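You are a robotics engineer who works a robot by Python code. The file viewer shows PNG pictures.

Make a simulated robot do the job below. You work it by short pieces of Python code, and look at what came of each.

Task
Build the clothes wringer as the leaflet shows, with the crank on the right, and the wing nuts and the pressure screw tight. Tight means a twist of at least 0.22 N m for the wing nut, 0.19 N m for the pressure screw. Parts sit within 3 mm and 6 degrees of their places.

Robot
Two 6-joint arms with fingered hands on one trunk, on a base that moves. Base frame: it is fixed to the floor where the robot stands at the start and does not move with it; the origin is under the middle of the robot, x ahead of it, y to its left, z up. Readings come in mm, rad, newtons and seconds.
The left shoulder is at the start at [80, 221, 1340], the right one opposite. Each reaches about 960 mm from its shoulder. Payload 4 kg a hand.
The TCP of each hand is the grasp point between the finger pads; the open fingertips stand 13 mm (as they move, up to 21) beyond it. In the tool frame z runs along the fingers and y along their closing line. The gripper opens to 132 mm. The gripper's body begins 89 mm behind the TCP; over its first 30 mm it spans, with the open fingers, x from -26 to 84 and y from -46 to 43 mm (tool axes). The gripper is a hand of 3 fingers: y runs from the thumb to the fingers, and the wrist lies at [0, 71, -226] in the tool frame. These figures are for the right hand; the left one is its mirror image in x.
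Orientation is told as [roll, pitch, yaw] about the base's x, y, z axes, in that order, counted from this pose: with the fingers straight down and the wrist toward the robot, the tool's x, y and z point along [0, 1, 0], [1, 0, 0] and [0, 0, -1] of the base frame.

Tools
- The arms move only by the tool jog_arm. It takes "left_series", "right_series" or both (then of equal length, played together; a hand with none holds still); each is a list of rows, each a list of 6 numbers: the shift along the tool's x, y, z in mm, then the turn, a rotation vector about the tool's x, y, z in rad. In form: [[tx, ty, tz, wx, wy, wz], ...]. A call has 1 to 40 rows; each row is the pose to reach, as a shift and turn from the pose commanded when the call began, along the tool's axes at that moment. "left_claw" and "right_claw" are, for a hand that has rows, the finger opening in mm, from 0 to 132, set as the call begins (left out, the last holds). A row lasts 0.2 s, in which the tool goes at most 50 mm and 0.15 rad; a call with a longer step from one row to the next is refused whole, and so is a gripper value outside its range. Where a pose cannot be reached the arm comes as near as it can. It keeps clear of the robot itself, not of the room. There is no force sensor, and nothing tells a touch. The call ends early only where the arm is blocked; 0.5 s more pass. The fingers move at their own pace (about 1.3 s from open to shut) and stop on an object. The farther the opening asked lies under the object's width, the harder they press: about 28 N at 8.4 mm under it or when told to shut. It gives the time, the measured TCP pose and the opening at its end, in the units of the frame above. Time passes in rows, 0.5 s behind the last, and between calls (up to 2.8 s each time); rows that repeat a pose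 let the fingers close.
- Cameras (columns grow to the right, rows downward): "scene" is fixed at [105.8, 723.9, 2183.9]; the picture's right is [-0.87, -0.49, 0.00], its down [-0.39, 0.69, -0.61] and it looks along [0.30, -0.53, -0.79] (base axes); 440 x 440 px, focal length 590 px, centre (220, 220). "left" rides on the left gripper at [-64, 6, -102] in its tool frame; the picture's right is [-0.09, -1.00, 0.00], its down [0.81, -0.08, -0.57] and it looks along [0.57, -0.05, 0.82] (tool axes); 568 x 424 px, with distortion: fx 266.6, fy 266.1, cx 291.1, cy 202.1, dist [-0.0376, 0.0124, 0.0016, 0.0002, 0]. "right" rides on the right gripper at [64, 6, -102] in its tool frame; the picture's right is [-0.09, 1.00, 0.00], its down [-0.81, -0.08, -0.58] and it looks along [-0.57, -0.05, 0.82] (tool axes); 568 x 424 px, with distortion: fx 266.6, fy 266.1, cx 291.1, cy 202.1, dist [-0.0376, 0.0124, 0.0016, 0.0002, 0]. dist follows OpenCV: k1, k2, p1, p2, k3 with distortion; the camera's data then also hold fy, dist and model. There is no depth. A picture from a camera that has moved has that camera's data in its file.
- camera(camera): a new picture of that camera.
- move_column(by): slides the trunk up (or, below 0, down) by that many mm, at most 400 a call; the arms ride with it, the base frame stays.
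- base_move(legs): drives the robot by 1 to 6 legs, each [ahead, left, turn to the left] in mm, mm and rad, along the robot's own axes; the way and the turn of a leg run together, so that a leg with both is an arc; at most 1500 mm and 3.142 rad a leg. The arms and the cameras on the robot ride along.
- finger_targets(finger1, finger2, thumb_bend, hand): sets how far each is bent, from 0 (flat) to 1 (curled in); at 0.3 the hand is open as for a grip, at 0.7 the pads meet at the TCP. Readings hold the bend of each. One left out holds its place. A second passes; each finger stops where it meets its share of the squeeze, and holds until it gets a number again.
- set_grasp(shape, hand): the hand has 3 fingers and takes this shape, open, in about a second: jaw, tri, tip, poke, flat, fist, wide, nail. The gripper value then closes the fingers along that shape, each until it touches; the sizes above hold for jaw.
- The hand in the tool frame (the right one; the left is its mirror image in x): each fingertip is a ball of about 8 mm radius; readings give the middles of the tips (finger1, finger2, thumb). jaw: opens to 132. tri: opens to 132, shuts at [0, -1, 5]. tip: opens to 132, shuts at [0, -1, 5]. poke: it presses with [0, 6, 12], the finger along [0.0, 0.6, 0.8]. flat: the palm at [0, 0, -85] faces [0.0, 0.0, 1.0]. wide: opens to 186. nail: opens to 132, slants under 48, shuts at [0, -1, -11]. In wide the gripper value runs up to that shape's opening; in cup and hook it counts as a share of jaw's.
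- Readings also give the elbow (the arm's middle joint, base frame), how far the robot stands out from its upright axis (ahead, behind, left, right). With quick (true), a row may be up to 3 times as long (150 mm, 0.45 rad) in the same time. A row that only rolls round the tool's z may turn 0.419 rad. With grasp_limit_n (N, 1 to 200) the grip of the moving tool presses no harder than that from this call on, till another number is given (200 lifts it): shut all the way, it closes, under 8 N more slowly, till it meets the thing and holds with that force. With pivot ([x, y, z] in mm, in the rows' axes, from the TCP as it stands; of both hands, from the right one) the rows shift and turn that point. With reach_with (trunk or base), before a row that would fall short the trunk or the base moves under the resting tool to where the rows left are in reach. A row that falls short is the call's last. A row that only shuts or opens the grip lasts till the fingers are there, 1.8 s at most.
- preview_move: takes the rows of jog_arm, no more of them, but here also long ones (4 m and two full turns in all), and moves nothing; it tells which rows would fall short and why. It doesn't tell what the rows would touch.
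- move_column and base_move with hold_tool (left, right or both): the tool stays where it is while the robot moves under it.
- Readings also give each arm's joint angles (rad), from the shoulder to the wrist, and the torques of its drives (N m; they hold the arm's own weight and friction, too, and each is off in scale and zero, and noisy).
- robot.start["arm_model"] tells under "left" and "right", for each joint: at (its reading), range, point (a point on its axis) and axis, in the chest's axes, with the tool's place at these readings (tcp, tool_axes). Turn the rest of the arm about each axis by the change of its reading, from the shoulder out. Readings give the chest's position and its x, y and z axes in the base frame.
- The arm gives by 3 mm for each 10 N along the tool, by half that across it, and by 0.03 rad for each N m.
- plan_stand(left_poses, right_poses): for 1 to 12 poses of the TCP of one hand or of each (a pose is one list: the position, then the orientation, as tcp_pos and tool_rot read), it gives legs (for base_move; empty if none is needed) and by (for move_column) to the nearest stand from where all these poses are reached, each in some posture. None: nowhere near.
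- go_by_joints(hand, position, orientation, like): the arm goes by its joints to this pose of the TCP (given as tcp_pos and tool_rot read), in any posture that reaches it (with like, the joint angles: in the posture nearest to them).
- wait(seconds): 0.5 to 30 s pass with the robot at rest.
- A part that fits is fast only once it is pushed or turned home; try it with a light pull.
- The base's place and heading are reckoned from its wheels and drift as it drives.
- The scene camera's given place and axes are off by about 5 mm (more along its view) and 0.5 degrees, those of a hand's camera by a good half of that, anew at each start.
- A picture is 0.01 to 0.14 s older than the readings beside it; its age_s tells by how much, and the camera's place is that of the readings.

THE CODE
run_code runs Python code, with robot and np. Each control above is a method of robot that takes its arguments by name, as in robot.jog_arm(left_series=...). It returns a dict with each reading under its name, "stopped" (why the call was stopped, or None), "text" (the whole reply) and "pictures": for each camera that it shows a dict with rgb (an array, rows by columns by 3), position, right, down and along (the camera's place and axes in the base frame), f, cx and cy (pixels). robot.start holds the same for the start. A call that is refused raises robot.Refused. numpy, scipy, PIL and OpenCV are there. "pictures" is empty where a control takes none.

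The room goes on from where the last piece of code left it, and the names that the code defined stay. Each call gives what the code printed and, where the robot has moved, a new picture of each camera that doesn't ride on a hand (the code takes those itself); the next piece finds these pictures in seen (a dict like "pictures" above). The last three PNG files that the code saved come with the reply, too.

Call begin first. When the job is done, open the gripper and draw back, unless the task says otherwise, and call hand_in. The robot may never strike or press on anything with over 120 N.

Request:
begin()

```text
The code runs in /workdir/runs/start0.
clock: 0.0
left_tcp_pos: [689.0, 444.3, 795.5]
left_tool_rot: [0.185, -0.467, -0.044]
left_width: 131.8
left_shape: jaw
left_bend: [0.3, 0.3, 0.3]
left_fingertips: [[-11.8, 73.9, 4.1], [11.7, 73.7, 5.7], [0.1, -75.0, 4.0]]
left_joint angles: [0.311, 0.635, 0.0, 0.948, -0.218, -1.754, -0.272]
left_joint torques: [-0.66, 18.56, 0.3, 6.18, 0.09, 0.14, -0.06]
left_elbow: [320.7, 298.1, 1060.5]
right_tcp_pos: [269.4, -207.9, 1391.4]
right_tool_rot: [0.001, 0.003, -0.001]
right_width: 131.9
right_shape: jaw
right_bend: [0.3, 0.3, 0.3]
right_fingertips: [[12.3, 73.8, 5.9], [-12.5, 74.1, 4.9], [-0.2, -74.9, 3.7]]
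right_joint angles: [-0.051, 1.349, 0.0, 2.253, -0.035, 1.984, 0.024]
right_joint torques: [-0.49, 16.06, 0.8, -3.41, 0.14, -0.45, -0.01]
right_elbow: [455.3, -200.5, 1294.3]
trunk travel left (down, up): [-592.0, 248.0]
robot x, y, heading: [0.4, -1.0, -0.0]
stands out: [769.0, 290.0, 465.0, 295.0]
chest position: [5.4, 1.1, 1339.6]
chest axes: [[1.0, 0.0, -0.0033], [0.0, 1.0, -0.0006], [0.0033, 0.0006, 1.0]]
at 0 s; pictures: scene
```

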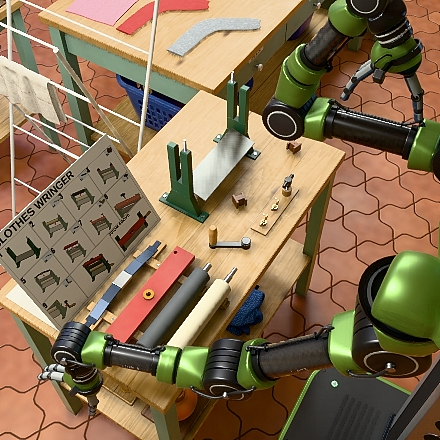

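```python
import json
s=robot.start
for k,v in s.items():
    if k not in('pictures','text'): print(k,':',v)
print(s['text'])
print({k:{kk:(vv if kk!='rgb' else vv.shape) for kk,vv in v.items()} for k,v in s['pictures'].items()})
from PIL import Image
def save(p,name,scale=1,crop=None):
    im=Image.fromarray(p['rgb'] if isinstance(p,dict) else p)
    if crop: im=im.crop(crop)
    if scale!=1: im=im.resize((int(im.width*scale),int(im.height*scale)),Image.LANCZOS)
    im.save(name)
save(s['pictures']['scene'],'scene0.png',2.5)
rl=robot.camera(camera='left'); rr=robot.camera(camera='right')
print(rl.keys())
save(rl['pictures']['left'],'l.png',1.5);save(rr['pictures']['right'],'r.png',1.5)
print({k:{kk:(vv if kk!='rgb' else vv.shape) for kk,vv in v.items()} for k,v in rl['pictures'].items()})
```

```text
stopped : None
clock : 0.0
left_tcp_pos : [689.0, 444.3, 795.5]
left_tool_rot : [0.185, -0.467, -0.044]
left_width : 131.8
left_shape : jaw
left_bend : [0.3, 0.3, 0.3]
left_fingertips : [[-11.8, 73.9, 4.1], [11.7, 73.7, 5.7], [0.1, -75.0, 4.0]]
left_joint angles : [0.311, 0.635, 0.0, 0.948, -0.218, -1.754, -0.272]
left_joint torques : [-0.66, 18.56, 0.3, 6.18, 0.09, 0.14, -0.06]
left_elbow : [320.7, 298.1, 1060.5]
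right_tcp_pos : [269.4, -207.9, 1391.4]
right_tool_rot : [0.001, 0.003, -0.001]
right_width : 131.9
right_shape : jaw
right_bend : [0.3, 0.3, 0.3]
right_fingertips : [[12.3, 73.8, 5.9], [-12.5, 74.1, 4.9], [-0.2, -74.9, 3.7]]
right_joint angles : [-0.051, 1.349, 0.0, 2.253, -0.035, 1.984, 0.024]
right_joint torques : [-0.49, 16.06, 0.8, -3.41, 0.14, -0.45, -0.01]
right_elbow : [455.3, -200.5, 1294.3]
trunk travel left (down, up) : [-592.0, 248.0]
robot x, y, heading : [0.4, -1.0, -0.0]
stands out : [769.0, 290.0, 465.0, 295.0]
chest position : [5.4, 1.1, 1339.6]
chest axes : [[1.0, 0.0, -0.0033], [0.0, 1.0, -0.0006], [0.0033, 0.0006, 1.0]]
arm_model : {'left': {'at': [0.31067, 0.636, 0.0, 0.94789, -0.21817, -1.75371, -0.27262], 'range': [[-1.8675, 1.8675], [-1.15192, 2.16421], [0.0, 0.0], [0.03491, 2.56563], [-2.86234, 2.86234], [-2.00713, 2.00713], [-3.00197, 3.00197]], 'point': [[75.3, 220.0, 104.1], [75.6, 220.1, 0.5], [139.5, 240.5, -89.8], [317.7, 297.6, -277.8], [422.5, 331.3, -313.9], [643.9, 402.3, -310.1], [628.3, 412.9, -377.5]], 'axis': [[-0.0033, -0.0006, 1.0], [0.3057, -0.9521, 0.0005], [0.0, 0.0, 0.0], [0.3057, -0.9521, 0.0005], [-0.952, -0.3056, -0.0164], [0.3018, -0.9286, -0.216], [0.2231, -0.1515, 0.963]], 'slides': [False, False, False, False, False, False, False], 'tcp': [683.7, 442.3, -539.7], 'tool_axes': [[-0.0411, 0.9855, 0.1645], [0.8895, -0.0389, 0.4554], [0.4552, 0.1651, -0.875]]}, 'right': {'at': [-0.05096, 1.34879, 0.0, 2.25409, -0.03578, 1.98496, 0.02478], 'range': [[-1.8675, 1.8675], [-1.15192, 2.16421], [0.0, 0.0], [0.03491, 2.56563], [-2.86234, 2.86234], [-2.00713, 2.00713], [-3.00197, 3.00197]], 'point': [[75.3, -221.7, 103.9], [75.6, -221.6, 0.3], [185.3, -216.0, -24.2], [449.4, -202.5, -44.1], [434.3, -203.3, 70.8], [330.3, -208.7, 278.7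], [285.6, -208.7, 224.8]], 'axis': [[0.0033, 0.0006, -1.0], [0.051, -0.9987, -0.0004], [0.0, 0.0, 0.0], [0.051, -0.9987, -0.0004], [-0.4474, -0.0232, 0.894], [0.0191, -0.9997, -0.0164], [-0.6385, 0.0005, -0.7696]], 'slides': [False, False, False, False, False, False, False], 'tcp': [260.8, -208.6, 52.7], 'tool_axes': [[0.0, 1.0, 0.0006], [1.0, 0.0, 0.0056], [0.0056, 0.0006, -1.0]]}}
clock: 0.0
left_tcp_pos: [689.0, 444.3, 795.5]
left_tool_rot: [0.185, -0.467, -0.044]
left_width: 131.8
left_shape: jaw
left_bend: [0.3, 0.3, 0.3]
left_fingertips: [[-11.8, 73.9, 4.1], [11.7, 73.7, 5.7], [0.1, -75.0, 4.0]]
left_joint angles: [0.311, 0.635, 0.0, 0.948, -0.218, -1.754, -0.272]
left_joint torques: [-0.66, 18.56, 0.3, 6.18, 0.09, 0.14, -0.06]
left_elbow: [320.7, 298.1, 1060.5]
right_tcp_pos: [269.4, -207.9, 1391.4]
right_tool_rot: [0.001, 0.003, -0.001]
right_width: 131.9
right_shape: jaw
right_bend: [0.3, 0.3, 0.3]
right_fingertips: [[12.3, 73.8, 5.9], [-12.5, 74.1, 4.9], [-0.2, -74.9, 3.7]]
right_joint angles: [-0.051, 1.349, 0.0, 2.253, -0.035, 1.984, 0.024]
right_joint torques: [-0.49, 16.06, 0.8, -3.41, 0.14, -0.45, -0.01]
right_elbow: [455.3, -200.5, 1294.3]
trunk travel left (down, up): [-592.0, 248.0]
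robot x, y, heading: [0.4, -1.0, -0.0]
stands out: [769.0, 290.0, 465.0, 295.0]
chest position: [5.4, 1.1, 1339.6]
chest axes: [[1.0, 0.0, -0.0033], [0.0, 1.0, -0.0006], [0.0033, 0.0006, 1.0]]
{'scene': {'position': array([ 105.8,  723.9, 2183.9]), 'right': array([-0.8695, -0.494 ,  0.    ]), 'down': array([-0.3908,  0.6879, -0.6116]), 'along': array([ 0.3021, -0.5318, -0.7912]), 'f': 590.0, 'cx': 220.0, 'cy': 220.0, 'age_s': 0.031, 'rgb': (440, 440, 3)}, 'right': {'position': array([ 276.2, -141.9, 1492.7]), 'right': array([ 0.9957, -0.0931, -0.0015]), 'down': array([-0.0752, -0.8138,  0.5763]), 'along': array([-0.0549, -0.5736, -0.8173]), 'f': 266.6, 'cx': 291.1, 'cy': 202.1, 'fy': 266.1, 'dist': array([-0.0376,  0.0124,  0.0016,  0.0002,  0.    ]), 'model': 'radial', 'age_s': 0.036, 'rgb': (424, 568, 3)}, 'left': {'position': array([651.4, 364.3, 876.7]), 'right': array([-0.8852, -0.0529, -0.4623]), 'down': array([-0.3579,  0.7124,  0.6037]), 'along': array([ 0.2974,  0.6998, -0.6494]), 'f': 266.6, 'cx': 291.1, 'cy': 202.1, 'fy': 266.1, 'dist': array([-0.0376,  0.0124,  0.0016,  0.0002,  0.    ]), 'model': 'radial', 'age_s': 0.046, 'rgb': (424, 568, 3)}}
dict_keys(['stopped', 'text', 'taken', 'pictures'])
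{'left': {'position': array([651.4, 364.3, 876.7]), 'right': array([-0.8852, -0.0529, -0.4623]), 'down': array([-0.3579,  0.7124,  0.6037]), 'along': array([ 0.2974,  0.6998, -0.6494]), 'f': 266.6, 'cx': 291.1, 'cy': 202.1, 'fy': 266.1, 'dist': array([-0.0376,  0.0124,  0.0016,  0.0002,  0.    ]), 'model': 'radial', 'age_s': 0.046, 'rgb': (424, 568, 3)}}
at 0 s; pictures: scene0.png, l.png, r.png
```

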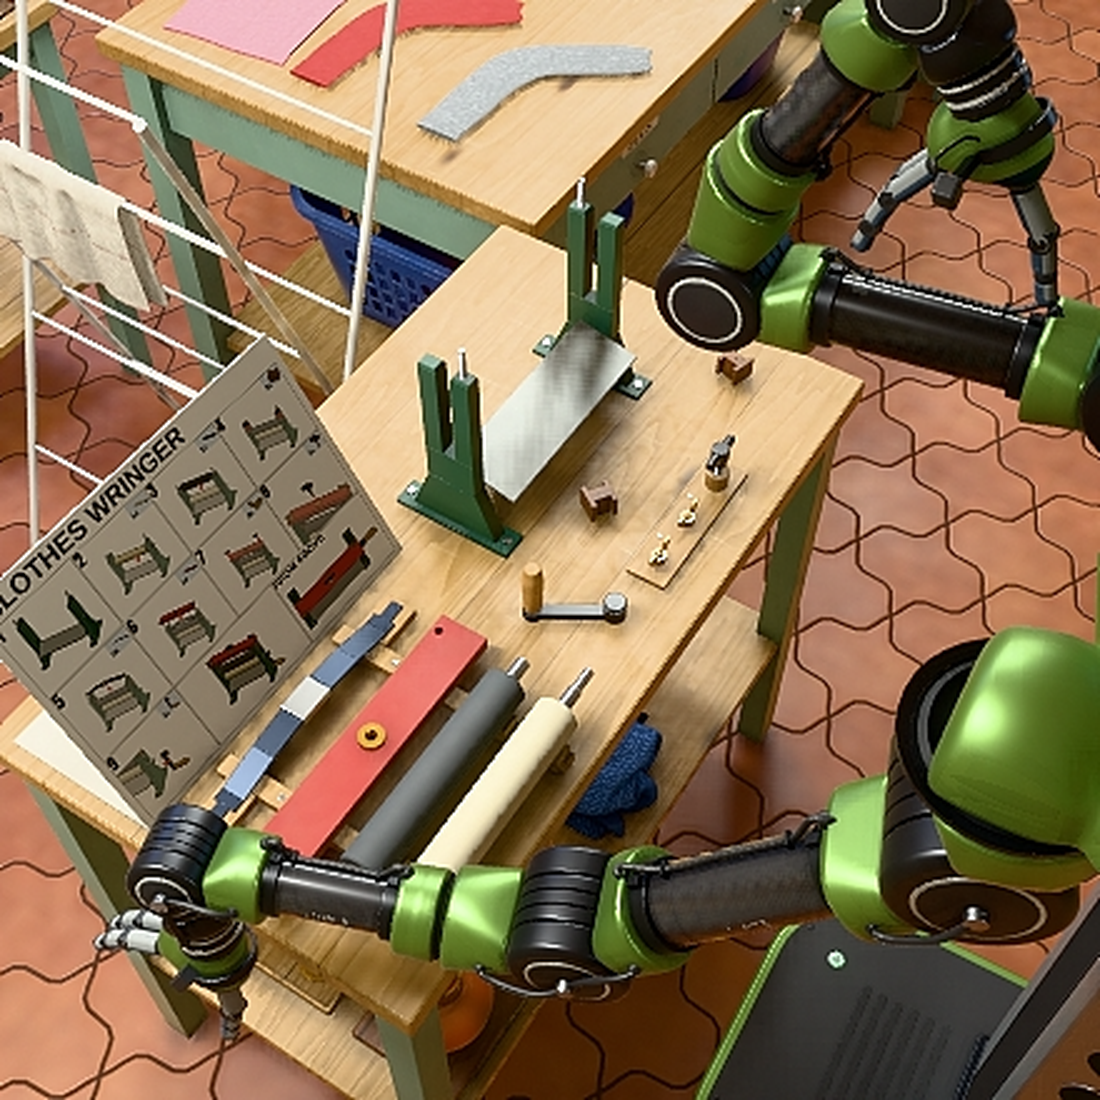

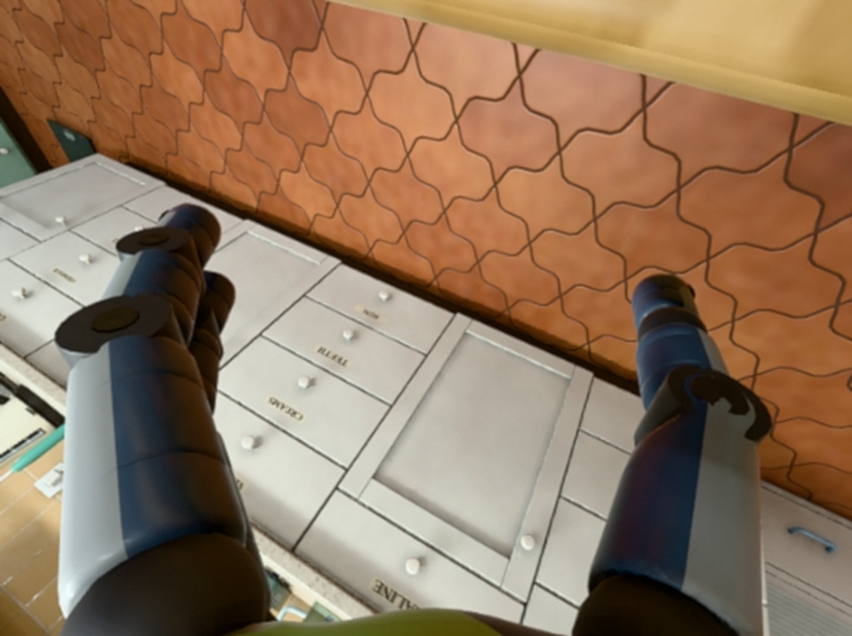

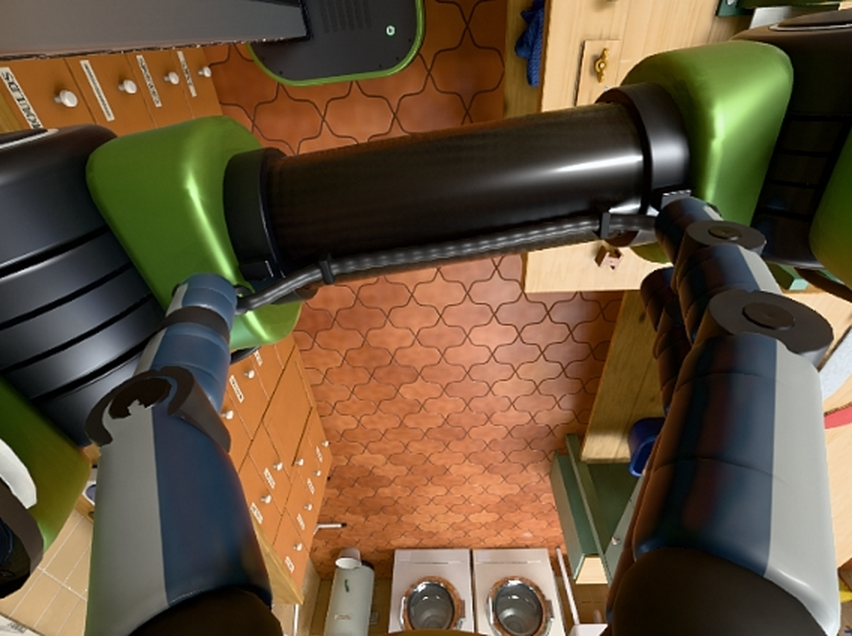

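```python
import cv2
from scipy.spatial.transform import Rotation as Rot
np.set_printoptions(precision=3,suppress=True,linewidth=150)
R0=np.array([[0,1,0],[1,0,0],[0,0,-1.]]).T
def rpy2R(r): return Rot.from_euler('xyz',r).as_matrix()@R0
def R2rpy(R): return Rot.from_matrix(R@R0.T).as_euler('xyz')
def Kmat(p): return np.array([[p['f'],0,p['cx']],[0,p.get('fy',p['f']),p['cy']],[0,0,1.]])
def camR(p):
    M=np.array([p['right'],p['down'],p['along']]).T
    U,_,V=np.linalg.svd(M); return U@V
def ray(p,u,v):
    d=np.array(p.get('dist',np.zeros(5)),float)
    n=cv2.undistortPoints(np.array([[[u,v]]],float),Kmat(p),d)[0,0]
    r=camR(p)@np.array([n[0],n[1],1.]); return np.array(p['position'],float),r/np.linalg.norm(r)
def onz(p,u,v,z):
    o,r=ray(p,u,v); return o+r*(z-o[2])/r[2]
def onplane(p,u,v,ax,val):
    o,r=ray(p,u,v); return o+r*(val-o[ax])/r[ax]
def proj(p,X):
    X=np.atleast_2d(np.array(X,float)); Y=(X-np.array(p['position']))@camR(p)
    uv,_=cv2.projectPoints(Y,np.zeros(3),np.zeros(3),Kmat(p),np.array(p.get('dist',np.zeros(5)),float))
    return uv[:,0]
def tri(obs):
    A=np.zeros((3,3));b=np.zeros(3)
    for p,u,v in obs:
        o,r=ray(p,u,v); M=np.eye(3)-np.outer(r,r);A+=M;b+=M@o
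    X=np.linalg.solve(A,b)
    return X,[np.round(proj(p,X)[0]-[u,v],1) for p,u,v in obs]
S0=s['pictures']['scene']; PR=rr['pictures']['right']
print(tri([(S0,686/2.5,517/2.5),(PR,601/1.5,65/1.5)]))
print(tri([(S0,862/2.5,382/2.5),(PR,526/1.5,291/1.5)]))
print(tri([(S0,733/2.5,368/2.5),(PR,609/1.5,258/1.5)]))
save(S0,'a.png',6,(0,125,170,335))
save(S0,'b.png',6,(150,60,320,270))
```

```text
(array([ 459.567, -193.838,  978.448]), [array([1.1, 0.9]), array([2.3, 0.1])])
(array([ 394.964, -542.187,  905.679]), [array([-0.3, -0.1]), array([-0.3,  0. ])])
(array([ 540.255, -496.172,  894.023]), [array([0.5, 0.6]), array([1. , 0.4])])
at 0 s; pictures: a.png, b.png
```

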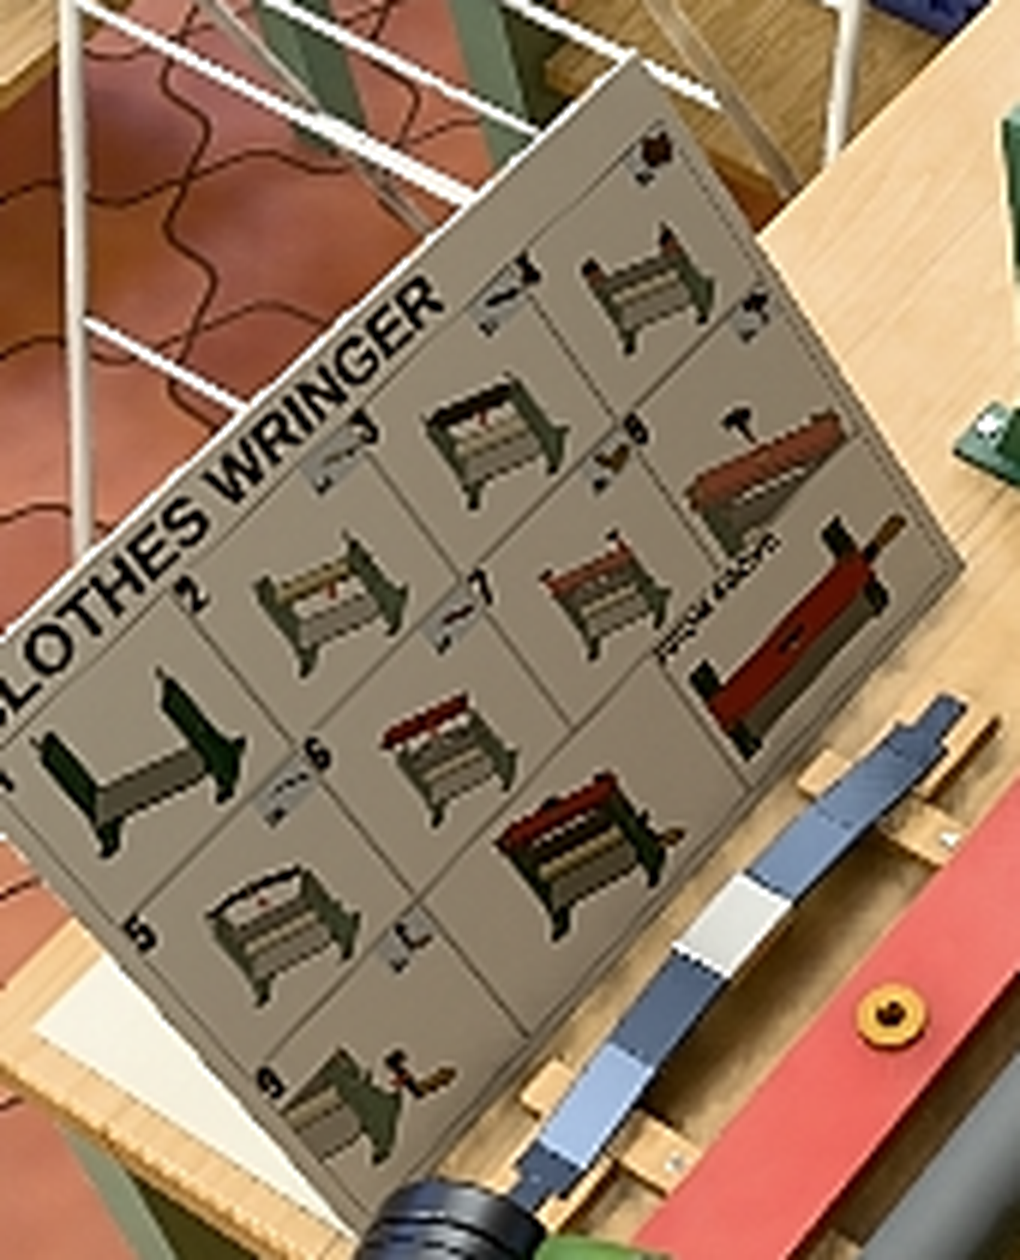

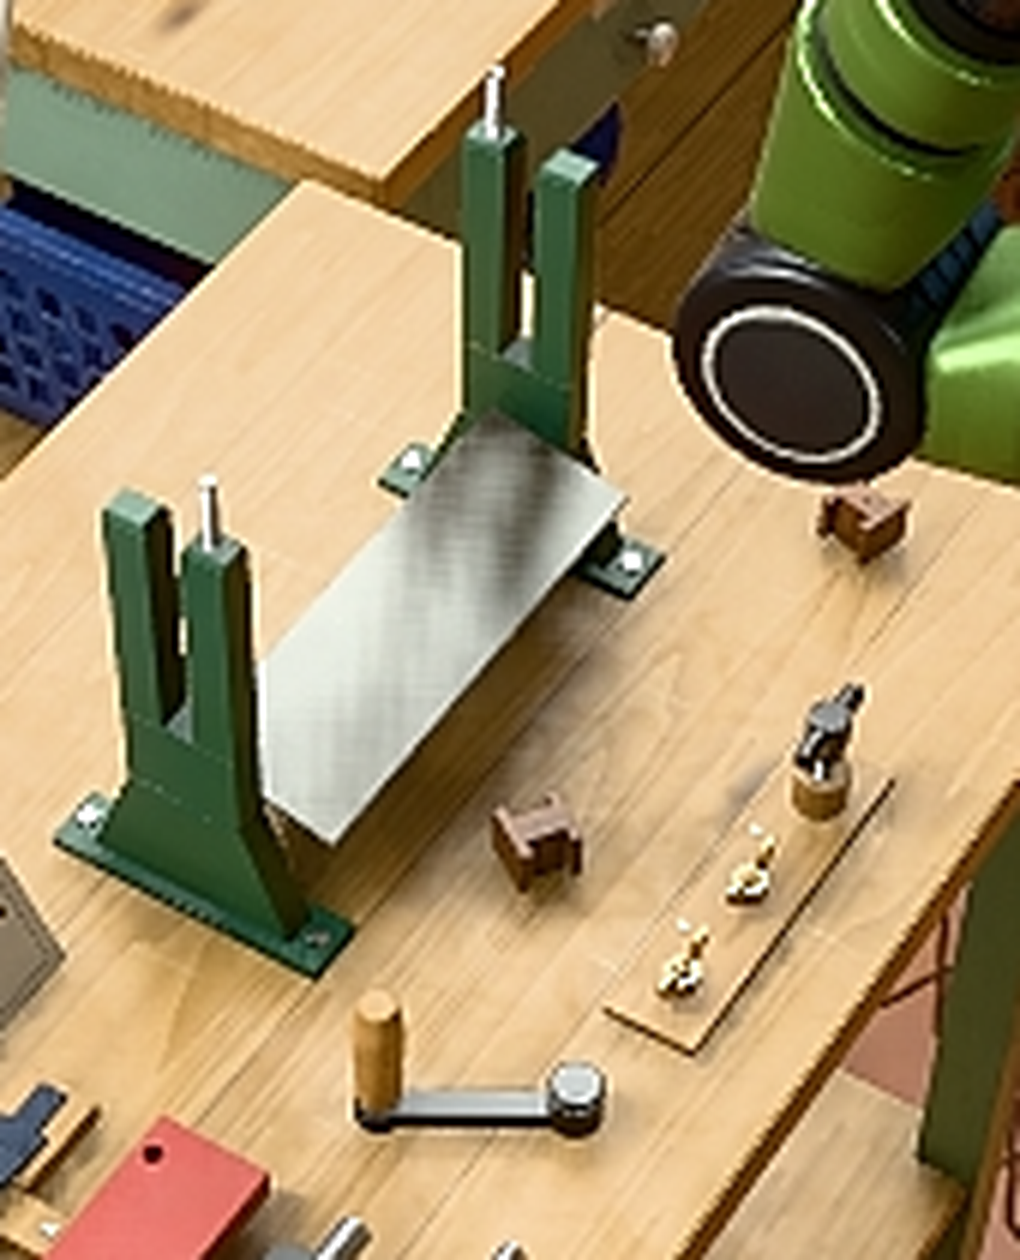

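```python
pts={'tab FR':(862,382),'tab backR':(503,226),'tab FL':(410,1025),'tab backL':(0,750),'leaf botR':(400,548),'leaf botL':(150,828),'frameL foot f':(505,557),'frameL foot b':(398,499),'frameR foot f':(638,399),'frameR foot b':(533,350),
'block1':(598,505),'block2':(734,372),'nut1':(659,556),'nut2':(686,519),'screw':(716,485),'crank hub':(616,610),'crank h':(532,612),'red R':(463,630),'red c':(371,737),'grey R':(527,660),'cream R':(590,672),'spring R':(397,605),'spring c':(306,698)}
for k,(u,v) in pts.items(): print(k,onz(S0,u/2.5,v/2.5,900).round())
AM=s['arm_model']
def fk(hand,q,full=False):
    m=AM[hand]; R=np.eye(3); t=np.zeros(3); pts=[];axs=[]
    for i in range(7):
        a=np.array(m['axis'][i]); p=np.array(m['point'][i])
        pts.append(R@p+t); axs.append(R@a)
        if np.linalg.norm(a)<.5: continue
        Ri=Rot.from_rotvec(a/np.linalg.norm(a)*(q[i]-m['at'][i])).as_matrix()
        t=t+R@(p-Ri@p); R=R@Ri
    P=R@np.array(m['tcp'])+t; T=R@np.array(m['tool_axes']).T
    return (P,T,np.array(pts),np.array(axs)) if full else (P,T)
for h in('left','right'):
    P,T,pp,ax=fk(h,np.zeros(7),True); print(h,P,'\n',T,'\n',pp,'\n',ax)
print(rpy2R(s['left_tool_rot']).T, AM['left']['tool_axes'])
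```

```text
tab FR [ 395. -548.  900.]
tab backR [ 918. -580.  900.]
tab FL [442. 382. 900.]
tab backL [948. 350. 900.]
leaf botR [741. -60. 900.]
leaf botL [763. 344. 900.]
frameL foot f [ 634. -106.  900.]
frameL foot b [ 781. -118.  900.]
frameR foot f [ 617. -389.  900.]
frameR foot b [ 768. -399.  900.]
block1 [ 581. -222.  900.]
block2 [ 537. -487.  900.]
nut1 [ 488. -191.  900.]
nut2 [ 485. -252.  900.]
screw [ 478. -314.  900.]
crank hub [ 495. -104.  900.]
crank h [571. -57. 900.]
red R [623.  -1. 900.]
red c [635. 155. 900.]
grey R [545.  -1. 900.]
cream R [481. -21. 900.]
spring R [702.   6. 900.]
spring c [718. 150. 900.]
left [ 169.603  220.489 -934.491] 
 [[ 0.     0.764  0.645]
 [ 1.    -0.     0.   ]
 [ 0.     0.645 -0.764]] 
 [[  75.3    220.     104.1  ]
 [  75.614  220.111    0.5  ]
 [  75.936  220.105 -111.987]
 [ 114.799  220.23  -374.379]
 [  77.258  220.355 -483.981]
 [  78.022  220.394 -716.516]
 [  78.265  220.418 -786.505]] 
 [[-0.003 -0.001  1.   ]
 [ 0.    -1.    -0.001]
 [ 0.     0.     0.   ]
 [ 0.    -1.    -0.001]
 [-0.003 -0.     1.   ]
 [-0.    -1.    -0.   ]
 [-0.003 -0.     1.   ]]
right [ 169.313 -221.092 -934.741] 
 [[ 0.     0.764  0.645]
 [ 1.    -0.     0.   ]
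 [ 0.001  0.645 -0.764]] 
 [[  75.3   -221.7    103.9  ]
 [  75.602 -221.598    0.3  ]
 [  75.886 -221.546 -112.242]
 [ 114.695 -221.389 -374.579]
 [  77.091 -221.311 -484.199]
 [  77.803 -221.184 -716.722]
 [  78.04  -221.175 -786.746]] 
 [[ 0.003  0.001 -1.   ]
 [ 0.    -1.    -0.001]
 [ 0.     0.     0.   ]
 [ 0.    -1.    -0.001]
 [ 0.003  0.001 -1.   ]
 [-0.    -1.    -0.001]
 [ 0.003  0.001 -1.   ]]
[[-0.039  0.986  0.164]
 [ 0.892 -0.039  0.45 ]
 [ 0.45   0.164 -0.878]] [[-0.0411, 0.9855, 0.1645], [0.8895, -0.0389, 0.4554], [0.4552, 0.1651, -0.875]]
at 0 s; pictures: none, as the robot has not moved
```

```python
from scipy.optimize import least_squares
ST={'r':s}
CMD={}
def meas(h,r=None):
    r=r or ST['r']; return np.array(r[h+'_tcp_pos'],float),rpy2R(r[h+'_tool_rot'])
for h in('left','right'): CMD[h]=meas(h)
def upd(r):
    if 'left_tcp_pos' in r: ST['r']=r
    return r
def chest():
    r=ST['r']; return np.array(r['chest position'],float),np.array(r['chest axes'],float).T
def joints(h): return np.array(ST['r'][h+'_joint angles'],float)
IDX=[0,1,3,4,5,6]
def ik(h,P,R,q0=None,dz=0,base=(0,0)):
    c,C=chest(); c=c+[base[0],base[1],dz]
    Pc=C.T@(np.array(P)-c); Rc=C.T@R
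    q=joints(h) if q0 is None else np.array(q0,float)
    rg=np.array(AM[h]['range'])[IDX]
    def f(x):
        qq=np.zeros(7);qq[IDX]=x; p,T=fk(h,qq)
        return np.r_[(p-Pc)/200,Rot.from_matrix(T@Rc.T).as_rotvec()]
    x0=np.clip(q[IDX],rg[:,0]+1e-3,rg[:,1]-1e-3)
    o=least_squares(f,x0,bounds=(rg[:,0],rg[:,1]),max_nfev=60)
    qq=np.zeros(7);qq[IDX]=o.x
    return qq,np.linalg.norm(o.fun),np.minimum(o.x-rg[:,0],rg[:,1]-o.x).min()
def ikall(h,P,R,dz=0,base=(0,0)):
    out=[]
    for q4 in(-2,0,2):
        for q5 in(-1.2,1.2):
            for q6 in(-2,0,2):
                q,e,m=ik(h,P,R,[0,.7,0,1.,q4,q5,q6],dz,base)
                if e<2e-3 and not any(np.abs(q-o[0]).max()<.05 for o in out): out.append((q,m))
    return out
def rows_for(h,wps,step=25,astep=0.12,start=None):
    P0,Rs=CMD[h]; rows=[]; Pa,Ra=P0,Rs
    for P,R in wps:
        P=np.array(P,float); R=Ra if R is None else R
        rv=Rot.from_matrix(Ra.T@R).as_rotvec()
        n=max(1,int(np.ceil(max(np.linalg.norm(P-Pa)/step,np.linalg.norm(rv)/astep)-1e-9)))
        for i in range(1,n+1):
            Pi=Pa+(P-Pa)*i/n; Ri=Ra@Rot.from_rotvec(rv*i/n).as_matrix()
            rows.append((Pi,Ri))
        Pa,Ra=P,R
    return rows
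def rel(h,poses):
    P0,Rs=CMD[h]
    return [[float(x) for x in np.r_[Rs.T@(P-P0),Rot.from_matrix(Rs.T@R).as_rotvec()]] for P,R in poses]
def status(h):
    r=ST['r'];P,R=meas(h); Pc,Rc=CMD[h]
    print(f"[{r['clock']:.0f}s] {h} P={P.round(1)} rpy={np.array(r[h+'_tool_rot'])} w={r[h+'_width']} dP={(P-Pc).round(1)} dR={Rot.from_matrix(R@Rc.T).as_rotvec().round(3)} q={joints(h).round(2)} stop={r['stopped']}")
def play(h,poses,claw=None,quiet=False,**kw):
    while poses:
        ch,poses=poses[:40],poses[40:]
        a={h+'_series':rel(h,ch)}
        if claw is not None: a[h+'_claw']=claw; claw=None
        r=upd(robot.jog_arm(**a,**kw))
        if r['stopped']:
            print('STOPPED:',r['stopped']); CMD[h]=meas(h); status(h); return False
        CMD[h]=ch[-1]
    if not quiet: status(h)
    return True
def mv(h,P=None,R=None,claw=None,step=25,astep=0.12,d=None,hold=0,quiet=False,**kw):
    if P is None: P=CMD[h][0]+(np.array(d,float) if d is not None else 0)
    ps=rows_for(h,[(P,R)],step,astep); ps+= [ps[-1]]*hold
    return play(h,ps,claw,quiet,**kw)
def path(h,wps,claw=None,step=25,astep=0.12,quiet=False,**kw): return play(h,rows_for(h,wps,step,astep),claw,quiet,**kw)
def cam(h,name=None,scale=1.5):
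    p=robot.camera(camera=h)['pictures'][h]
    if name: save(p,name,scale)
    return p
def Y(yaw,pitch=0,roll=0): return rpy2R([roll,pitch,yaw])
mv('left',d=[0,50,0]); mv('left',d=[-30,0,200])
print(ST['r']['text'])
cam('left','l.png')
```

```text
[1s] left P=[687.9 494.  793.4] rpy=[ 0.184 -0.465 -0.041] w=131.8 dP=[-1.1 -0.3 -2.1] dR=[-0.001  0.002  0.003] q=[ 0.39  0.7   0.    0.83 -0.23 -1.68 -0.34] stop=None
[3s] left P=[671.7 495.3 902. ] rpy=[ 0.187 -0.471 -0.044] w=131.8 dP=[ 12.7   1.  -93.5] dR=[ 0.002 -0.004  0.001] q=[ 0.4   0.66  0.    1.22 -0.26 -2.02 -0.44] stop=None
clock: 3.2
left_tcp_pos: [671.7, 495.3, 902.0]
left_tool_rot: [0.187, -0.471, -0.044]
left_width: 131.8
left_shape: jaw
left_bend: [0.3, 0.3, 0.3]
left_fingertips: [[-11.8, 73.9, 4.1], [11.7, 73.7, 5.7], [0.1, -75.0, 4.0]]
left_joint angles: [0.401, 0.658, 0.0, 1.222, -0.255, -2.016, -0.436]
left_joint torques: [-0.49, 18.48, -0.09, 6.31, 0.12, 0.18, -0.04]
left_elbow: [318.2, 320.6, 1066.0]
left hand out of reach, approached as far as the arm can: row 5 (row 5: joint 5 at its end (1 is at the shoulder); short by 5.0 mm and 0.0 rad)
right_tcp_pos: [269.1, -207.9, 1391.1]
right_tool_rot: [-0.001, 0.003, -0.001]
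right_width: 131.9
right_shape: jaw
right_bend: [0.3, 0.3, 0.3]
right_fingertips: [[12.3, 73.8, 5.9], [-12.5, 74.1, 4.9], [-0.2, -74.9, 3.7]]
right_joint angles: [-0.051, 1.347, 0.0, 2.255, -0.035, 1.984, 0.024]
right_joint torques: [-0.29, 16.21, 0.75, -3.48, 0.12, -0.46, -0.02]
right_elbow: [455.3, -200.5, 1294.3]
left joints allow a turn about the tool's z of: [2.618, 0.0]
trunk travel left (down, up): [-592.0, 248.0]
robot x, y, heading: [0.4, -1.0, -0.0]
stands out: [753.0, 290.0, 520.0, 295.0]
chest position: [5.4, 1.3, 1339.6]
chest axes: [[1.0, 0.0, -0.0033], [0.0, 1.0, -0.0007], [0.0033, 0.0007, 1.0]]
at 3 s; pictures: scene, l.png
```

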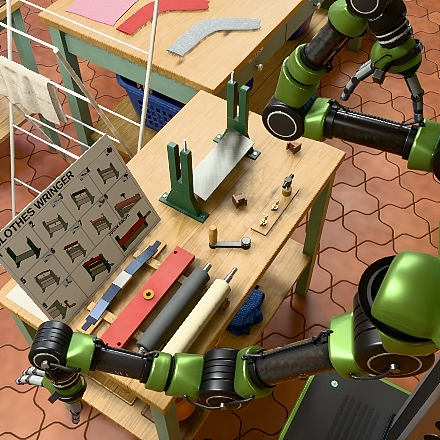

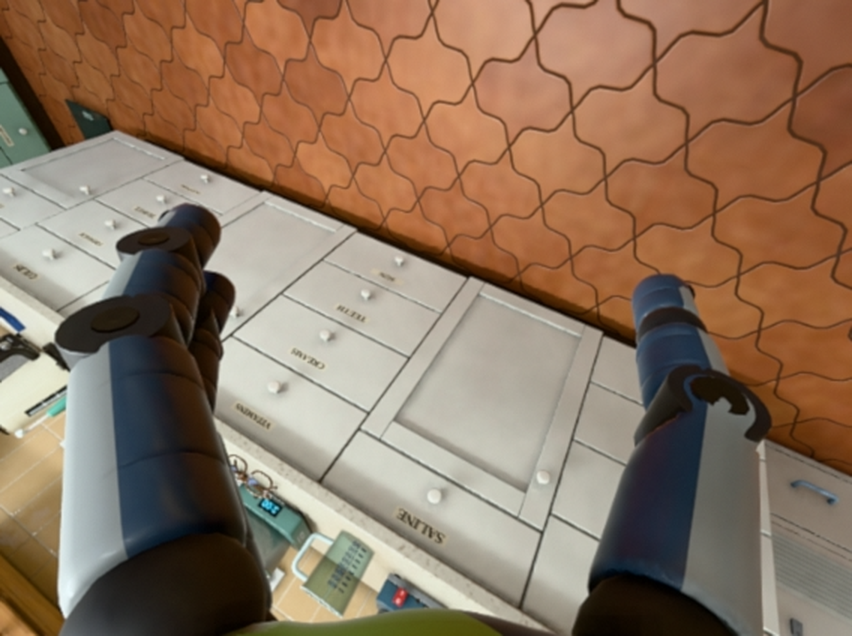

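```python
def play(h,poses,claw=None,quiet=False,**kw):
    while poses:
        ch,poses=poses[:40],poses[40:]
        a={h+'_series':rel(h,ch)}
        if claw is not None: a[h+'_claw']=claw; claw=None
        r=upd(robot.jog_arm(**a,**kw))
        odd=[l for l in r['text'].split('\n') if ('reach' in l or 'block' in l or 'back' in l or 'short' in l)]
        if r['stopped'] or odd:
            print('STOPPED:',r['stopped'],odd); CMD[h]=meas(h); status(h); return False
        CMD[h]=ch[-1]
    if not quiet: status(h)
    return True
def column(by,**kw):
    r=upd(robot.move_column(by=by,**kw))
    for h in('left','right'): CMD[h]=meas(h)
    print(r['stopped'],r['chest position'],r['trunk travel left (down, up)'])
def gj(h,P,R,like=None):
    a=dict(hand=h,position=[float(x) for x in P],orientation=[float(x) for x in R2rpy(R)])
    if like is not None: a['like']=[float(x) for x in like]
    r=upd(robot.go_by_joints(**a))
    CMD[h]=(np.array(P,float),R)
    if r['stopped']: CMD[h]=meas(h)
    status(h)
CMD['left']=meas('left')
column(230)
for P,R in [([520,150,1150],Y(-np.pi/2)),([520,150,1150],Y(-np.pi/2,-.5)),([550,150,1000],Y(-np.pi)),([550,150,1000],Y(0))]:
    print(P,R2rpy(R)); [print('  ',q.round(2),round(m,2)) for q,m in ikall('left',P,R)]
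for P,R in [([520,-250,1250],Y(np.pi/2)),([690,-250,1150],Y(np.pi/2)),([690,-250,1150],Y(np.pi)),([690,-250,1150],Y(0)),([690,-250,1150],Y(-np.pi/2))]:
    print(P,R2rpy(R)); [print('  ',q.round(2),round(m,2)) for q,m in ikall('right',P,R)]
```

```text
None [5.3, 0.3, 1571.3] [-822.0, 18.0]
[520, 150, 1150] [ 0.     0.    -1.571]
[520, 150, 1150] [ 0.    -0.5   -1.571]
[550, 150, 1000] [ 0.     0.    -3.142]
   [-0.17  0.06  0.    1.69 -0.13 -1.07 -2.95] 0.06
[550, 150, 1000] [0. 0. 0.]
[520, -250, 1250] [0.    0.    1.571]
[690, -250, 1150] [0.    0.    1.571]
   [-0.07  0.71  0.    1.16 -0.73 -1.84 -1.72] 0.16
   [-0.07  0.71  0.    1.16  2.41  1.84  1.43] 0.17
[690, -250, 1150] [0.    0.    3.142]
[690, -250, 1150] [0. 0. 0.]
[690, -250, 1150] [ 0.     0.    -1.571]
   [ 0.16  0.73  0.    1.12 -2.41  1.89 -1.51] 0.12
   [ 0.16  0.73  0.    1.12  0.73 -1.89  1.63] 0.12
at 7 s; pictures: scene
```

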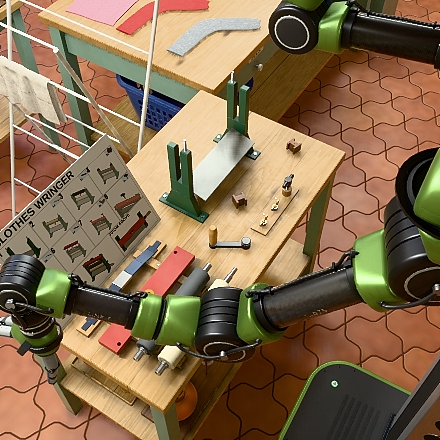

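```python
def Rw(rx=0,ry=0,rz=0): return Rot.from_rotvec([rx,ry,rz]).as_matrix()
def T(yaw,fwd=0,left=0):  # fingers tilted forward (+x) / to the left (+y) after yaw
    return Rw(left,-fwd,0)@Y(yaw)
for P,R in [([600,150,1100],T(-np.pi/2,.5)),([600,150,1130],T(-np.pi/2,.4)),([620,150,1050],T(-np.pi/2,.5)),([620,150,1050],T(-np.pi/2,0))]:
    print(P,R2rpy(R)); [print('  ',q.round(2),round(m,2)) for q,m in ikall('left',P,R)]
print(meas('left'),joints('left'))
# leaflet top corners: assume they lie over the same y as the bottom corners
for z in (850,900):
    b=onz(S0,400/2.5,548/2.5,z); print(b,onplane(S0,265/2.5,335/2.5,1,b[1]))
    b=onz(S0,455/2.5,527/2.5,z); print(b,onplane(S0,447/2.5,368/2.5,1,b[1]))
```

```text
[600, 150, 1100] [ 0.5   -0.    -1.571]
   [-0.33  0.17  0.    1.77 -0.82 -1.69 -1.27] 0.32
   [-0.33  0.17  0.    1.77  2.32  1.69  1.87] 0.32
[600, 150, 1130] [ 0.4   -0.    -1.571]
   [-0.32  0.25  0.    1.78 -0.81 -1.82 -1.41] 0.19
   [-0.32  0.25  0.    1.78  2.33  1.82  1.74] 0.19
[620, 150, 1050] [ 0.5   -0.    -1.571]
   [-0.32  0.2   0.    1.59 -0.81 -1.57 -1.16] 0.44
   [-0.32  0.2   0.    1.59  2.33  1.57  1.98] 0.44
[620, 150, 1050] [ 0.     0.    -1.571]
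   [-0.26  0.5   0.    1.22 -0.7  -1.85 -1.47] 0.15
   [-0.26  0.5   0.    1.22  2.44  1.85  1.67] 0.15
(array([ 671.8,  494.6, 1132.1]), array([[-0.041,  0.891,  0.452],
       [ 0.985, -0.039,  0.166],
       [ 0.166,  0.452, -0.876]])) [ 0.401  0.656  0.     1.222 -0.255 -2.014 -0.436]
[765.81  -90.401 850.   ] [ 905.64   -90.401 1118.575]
[ 727.329 -147.62   850.   ] [ 721.15  -147.62  1112.465]
[741.07  -59.878 900.   ] [ 875.659  -59.878 1158.508]
[ 704.032 -114.952  900.   ] [ 698.084 -114.952 1152.627]
at 7 s; pictures: none, as the robot has not moved
```

```python
def check(h,poses,verbose=False):
    q=joints(h); mm=9; 
    for i,(P,R) in enumerate(poses):
        q2,e,m=ik(h,P,R,q); 
        if verbose: print(i,q2.round(2),round(e,4),round(m,2))
        if e>3e-3: print('IK fail at',i,'of',len(poses),P.round(),q2.round(2),round(e,3)); return False
        q=q2; mm=min(mm,m)
    print('ok min margin',round(mm,2),'end q',q.round(2)); return True
ps=rows_for('left',[([660,480,1130],T(-.5,.6)),([600,150,1120],T(-np.pi/2,.5))],30,.13)
if check('left',ps):
    play('left',ps)
    L1=cam('left'); save(np.rot90(L1['rgb'],2),'l.png',2.2)
```

```text
ok min margin 0.04 end q [-0.33  0.19  0.    1.81 -0.83 -1.72 -1.31]
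[11s] left P=[ 600.7  149.8 1118. ] rpy=[ 0.501 -0.001 -1.573] w=131.8 dP=[ 0.7 -0.2 -2. ] dR=[-0.001 -0.001 -0.002] q=[-0.33  0.18  0.    1.82 -0.83 -1.72 -1.31] stop=None
at 11 s; pictures: scene, l.png
```

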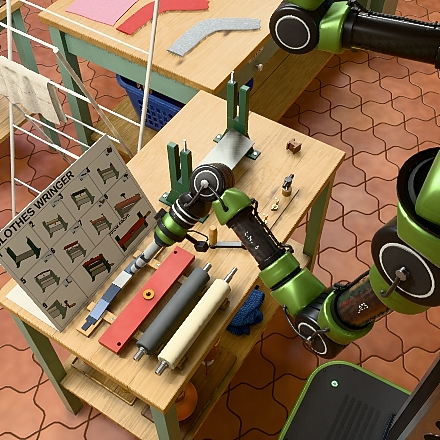

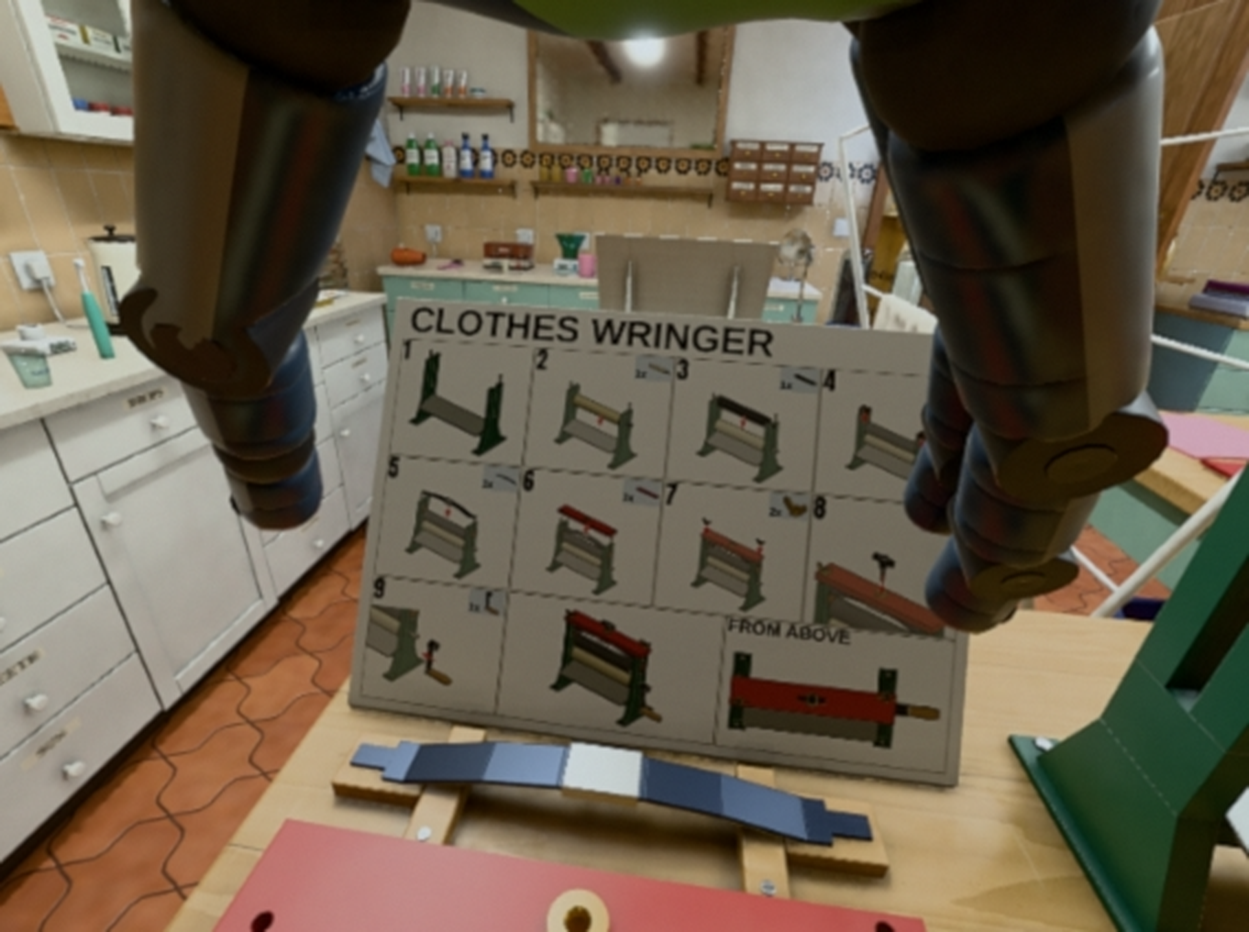

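```python
def ur(x,y,sc=2.2): return 568-x/sc-.5, 424-y/sc-.5
S1=seen['scene']
print('botR',tri([(S0,400/2.5,548/2.5),(L1,*ur(957,786))]))
print('botL',tri([(S1,59,331.5),(L1,*ur(349,707))]))
print('brass',tri([(S0,371/2.5,735/2.5),(L1,*ur(578,918))]))
print('foot',tri([(S0,398/2.5,499/2.5),(L1,*ur(1010,738))]))
print('spring R',tri([(S0,398/2.5,603/2.5),(L1,*ur(871,826))]))
for z in(830,850):
  print(z,onz(L1,*ur(957,786),z),onz(L1,*ur(349,707),z))
```

```text
botR (array([771.067, -89.723, 838.681]), [array([-1.3,  1.9]), array([-4.9,  0.3])])
botL (array([783.273, 334.578, 852.705]), [array([1.2, 1.9]), array([-2.2,  3.4])])
brass (array([632.752, 156.789, 906.755]), [array([0.2, 0.2]), array([-0.2,  0.9])])
foot (array([ 815.95 , -150.408,  837.32 ]), [array([-2. ,  1.7]), array([-5.6, -0.6])])
spring R (array([704.817,   2.855, 887.35 ]), [array([-0.3,  2.1]), array([-4.1,  2.7])])
830 [776.814 -87.784 830.   ] [795.958 347.958 830.   ]
850 [760.631 -74.35  850.   ] [778.673 336.299 850.   ]
at 11 s; pictures: none, as the robot has not moved
```

```python
LL=[]
for i,y in enumerate((240,135,35)):
    ps=rows_for('left',[([755+ (y-135)*0.04,y,1012],T(-np.pi/2,.5))],30,.13)
    if check('left',ps):
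        play('left',ps); p=cam('left'); LL.append(p)
        save(np.ascontiguousarray(np.rot90(p['rgb'],2)),f'l{i}.png',3.2,(100,30,460,424))
```

```text
ok min margin 0.34 end q [-0.09  0.58  0.    0.9  -0.81 -1.2  -1.1 ]
[13s] left P=[ 757.8  240.2 1013.6] rpy=[ 0.501 -0.001 -1.573] w=131.8 dP=[-1.4  0.2  1.6] dR=[-0.001 -0.001 -0.002] q=[-0.09  0.55  0.    0.97 -0.8  -1.22 -1.12] stop=None
ok min margin 0.71 end q [-0.27  0.63  0.    0.81 -0.84 -1.3  -0.94]
[15s] left P=[ 753.   134.9 1012.6] rpy=[ 0.502  0.004 -1.569] w=131.8 dP=[-2.  -0.1  0.6] dR=[ 0.004 -0.002  0.002] q=[-0.27  0.61  0.    0.86 -0.84 -1.32 -0.95] stop=None
ok min margin 0.44 end q [-0.42  0.81  0.    0.47 -0.87 -1.31 -0.72]
[17s] left P=[ 751.1   35.4 1011. ] rpy=[ 0.502  0.002 -1.571] w=131.8 dP=[ 0.1  0.4 -1. ] dR=[ 0.002 -0.002 -0.   ] q=[-0.43  0.78  0.    0.55 -0.86 -1.34 -0.74] stop=None
at 17 s; pictures: scene, l0.png, l1.png, l2.png
```

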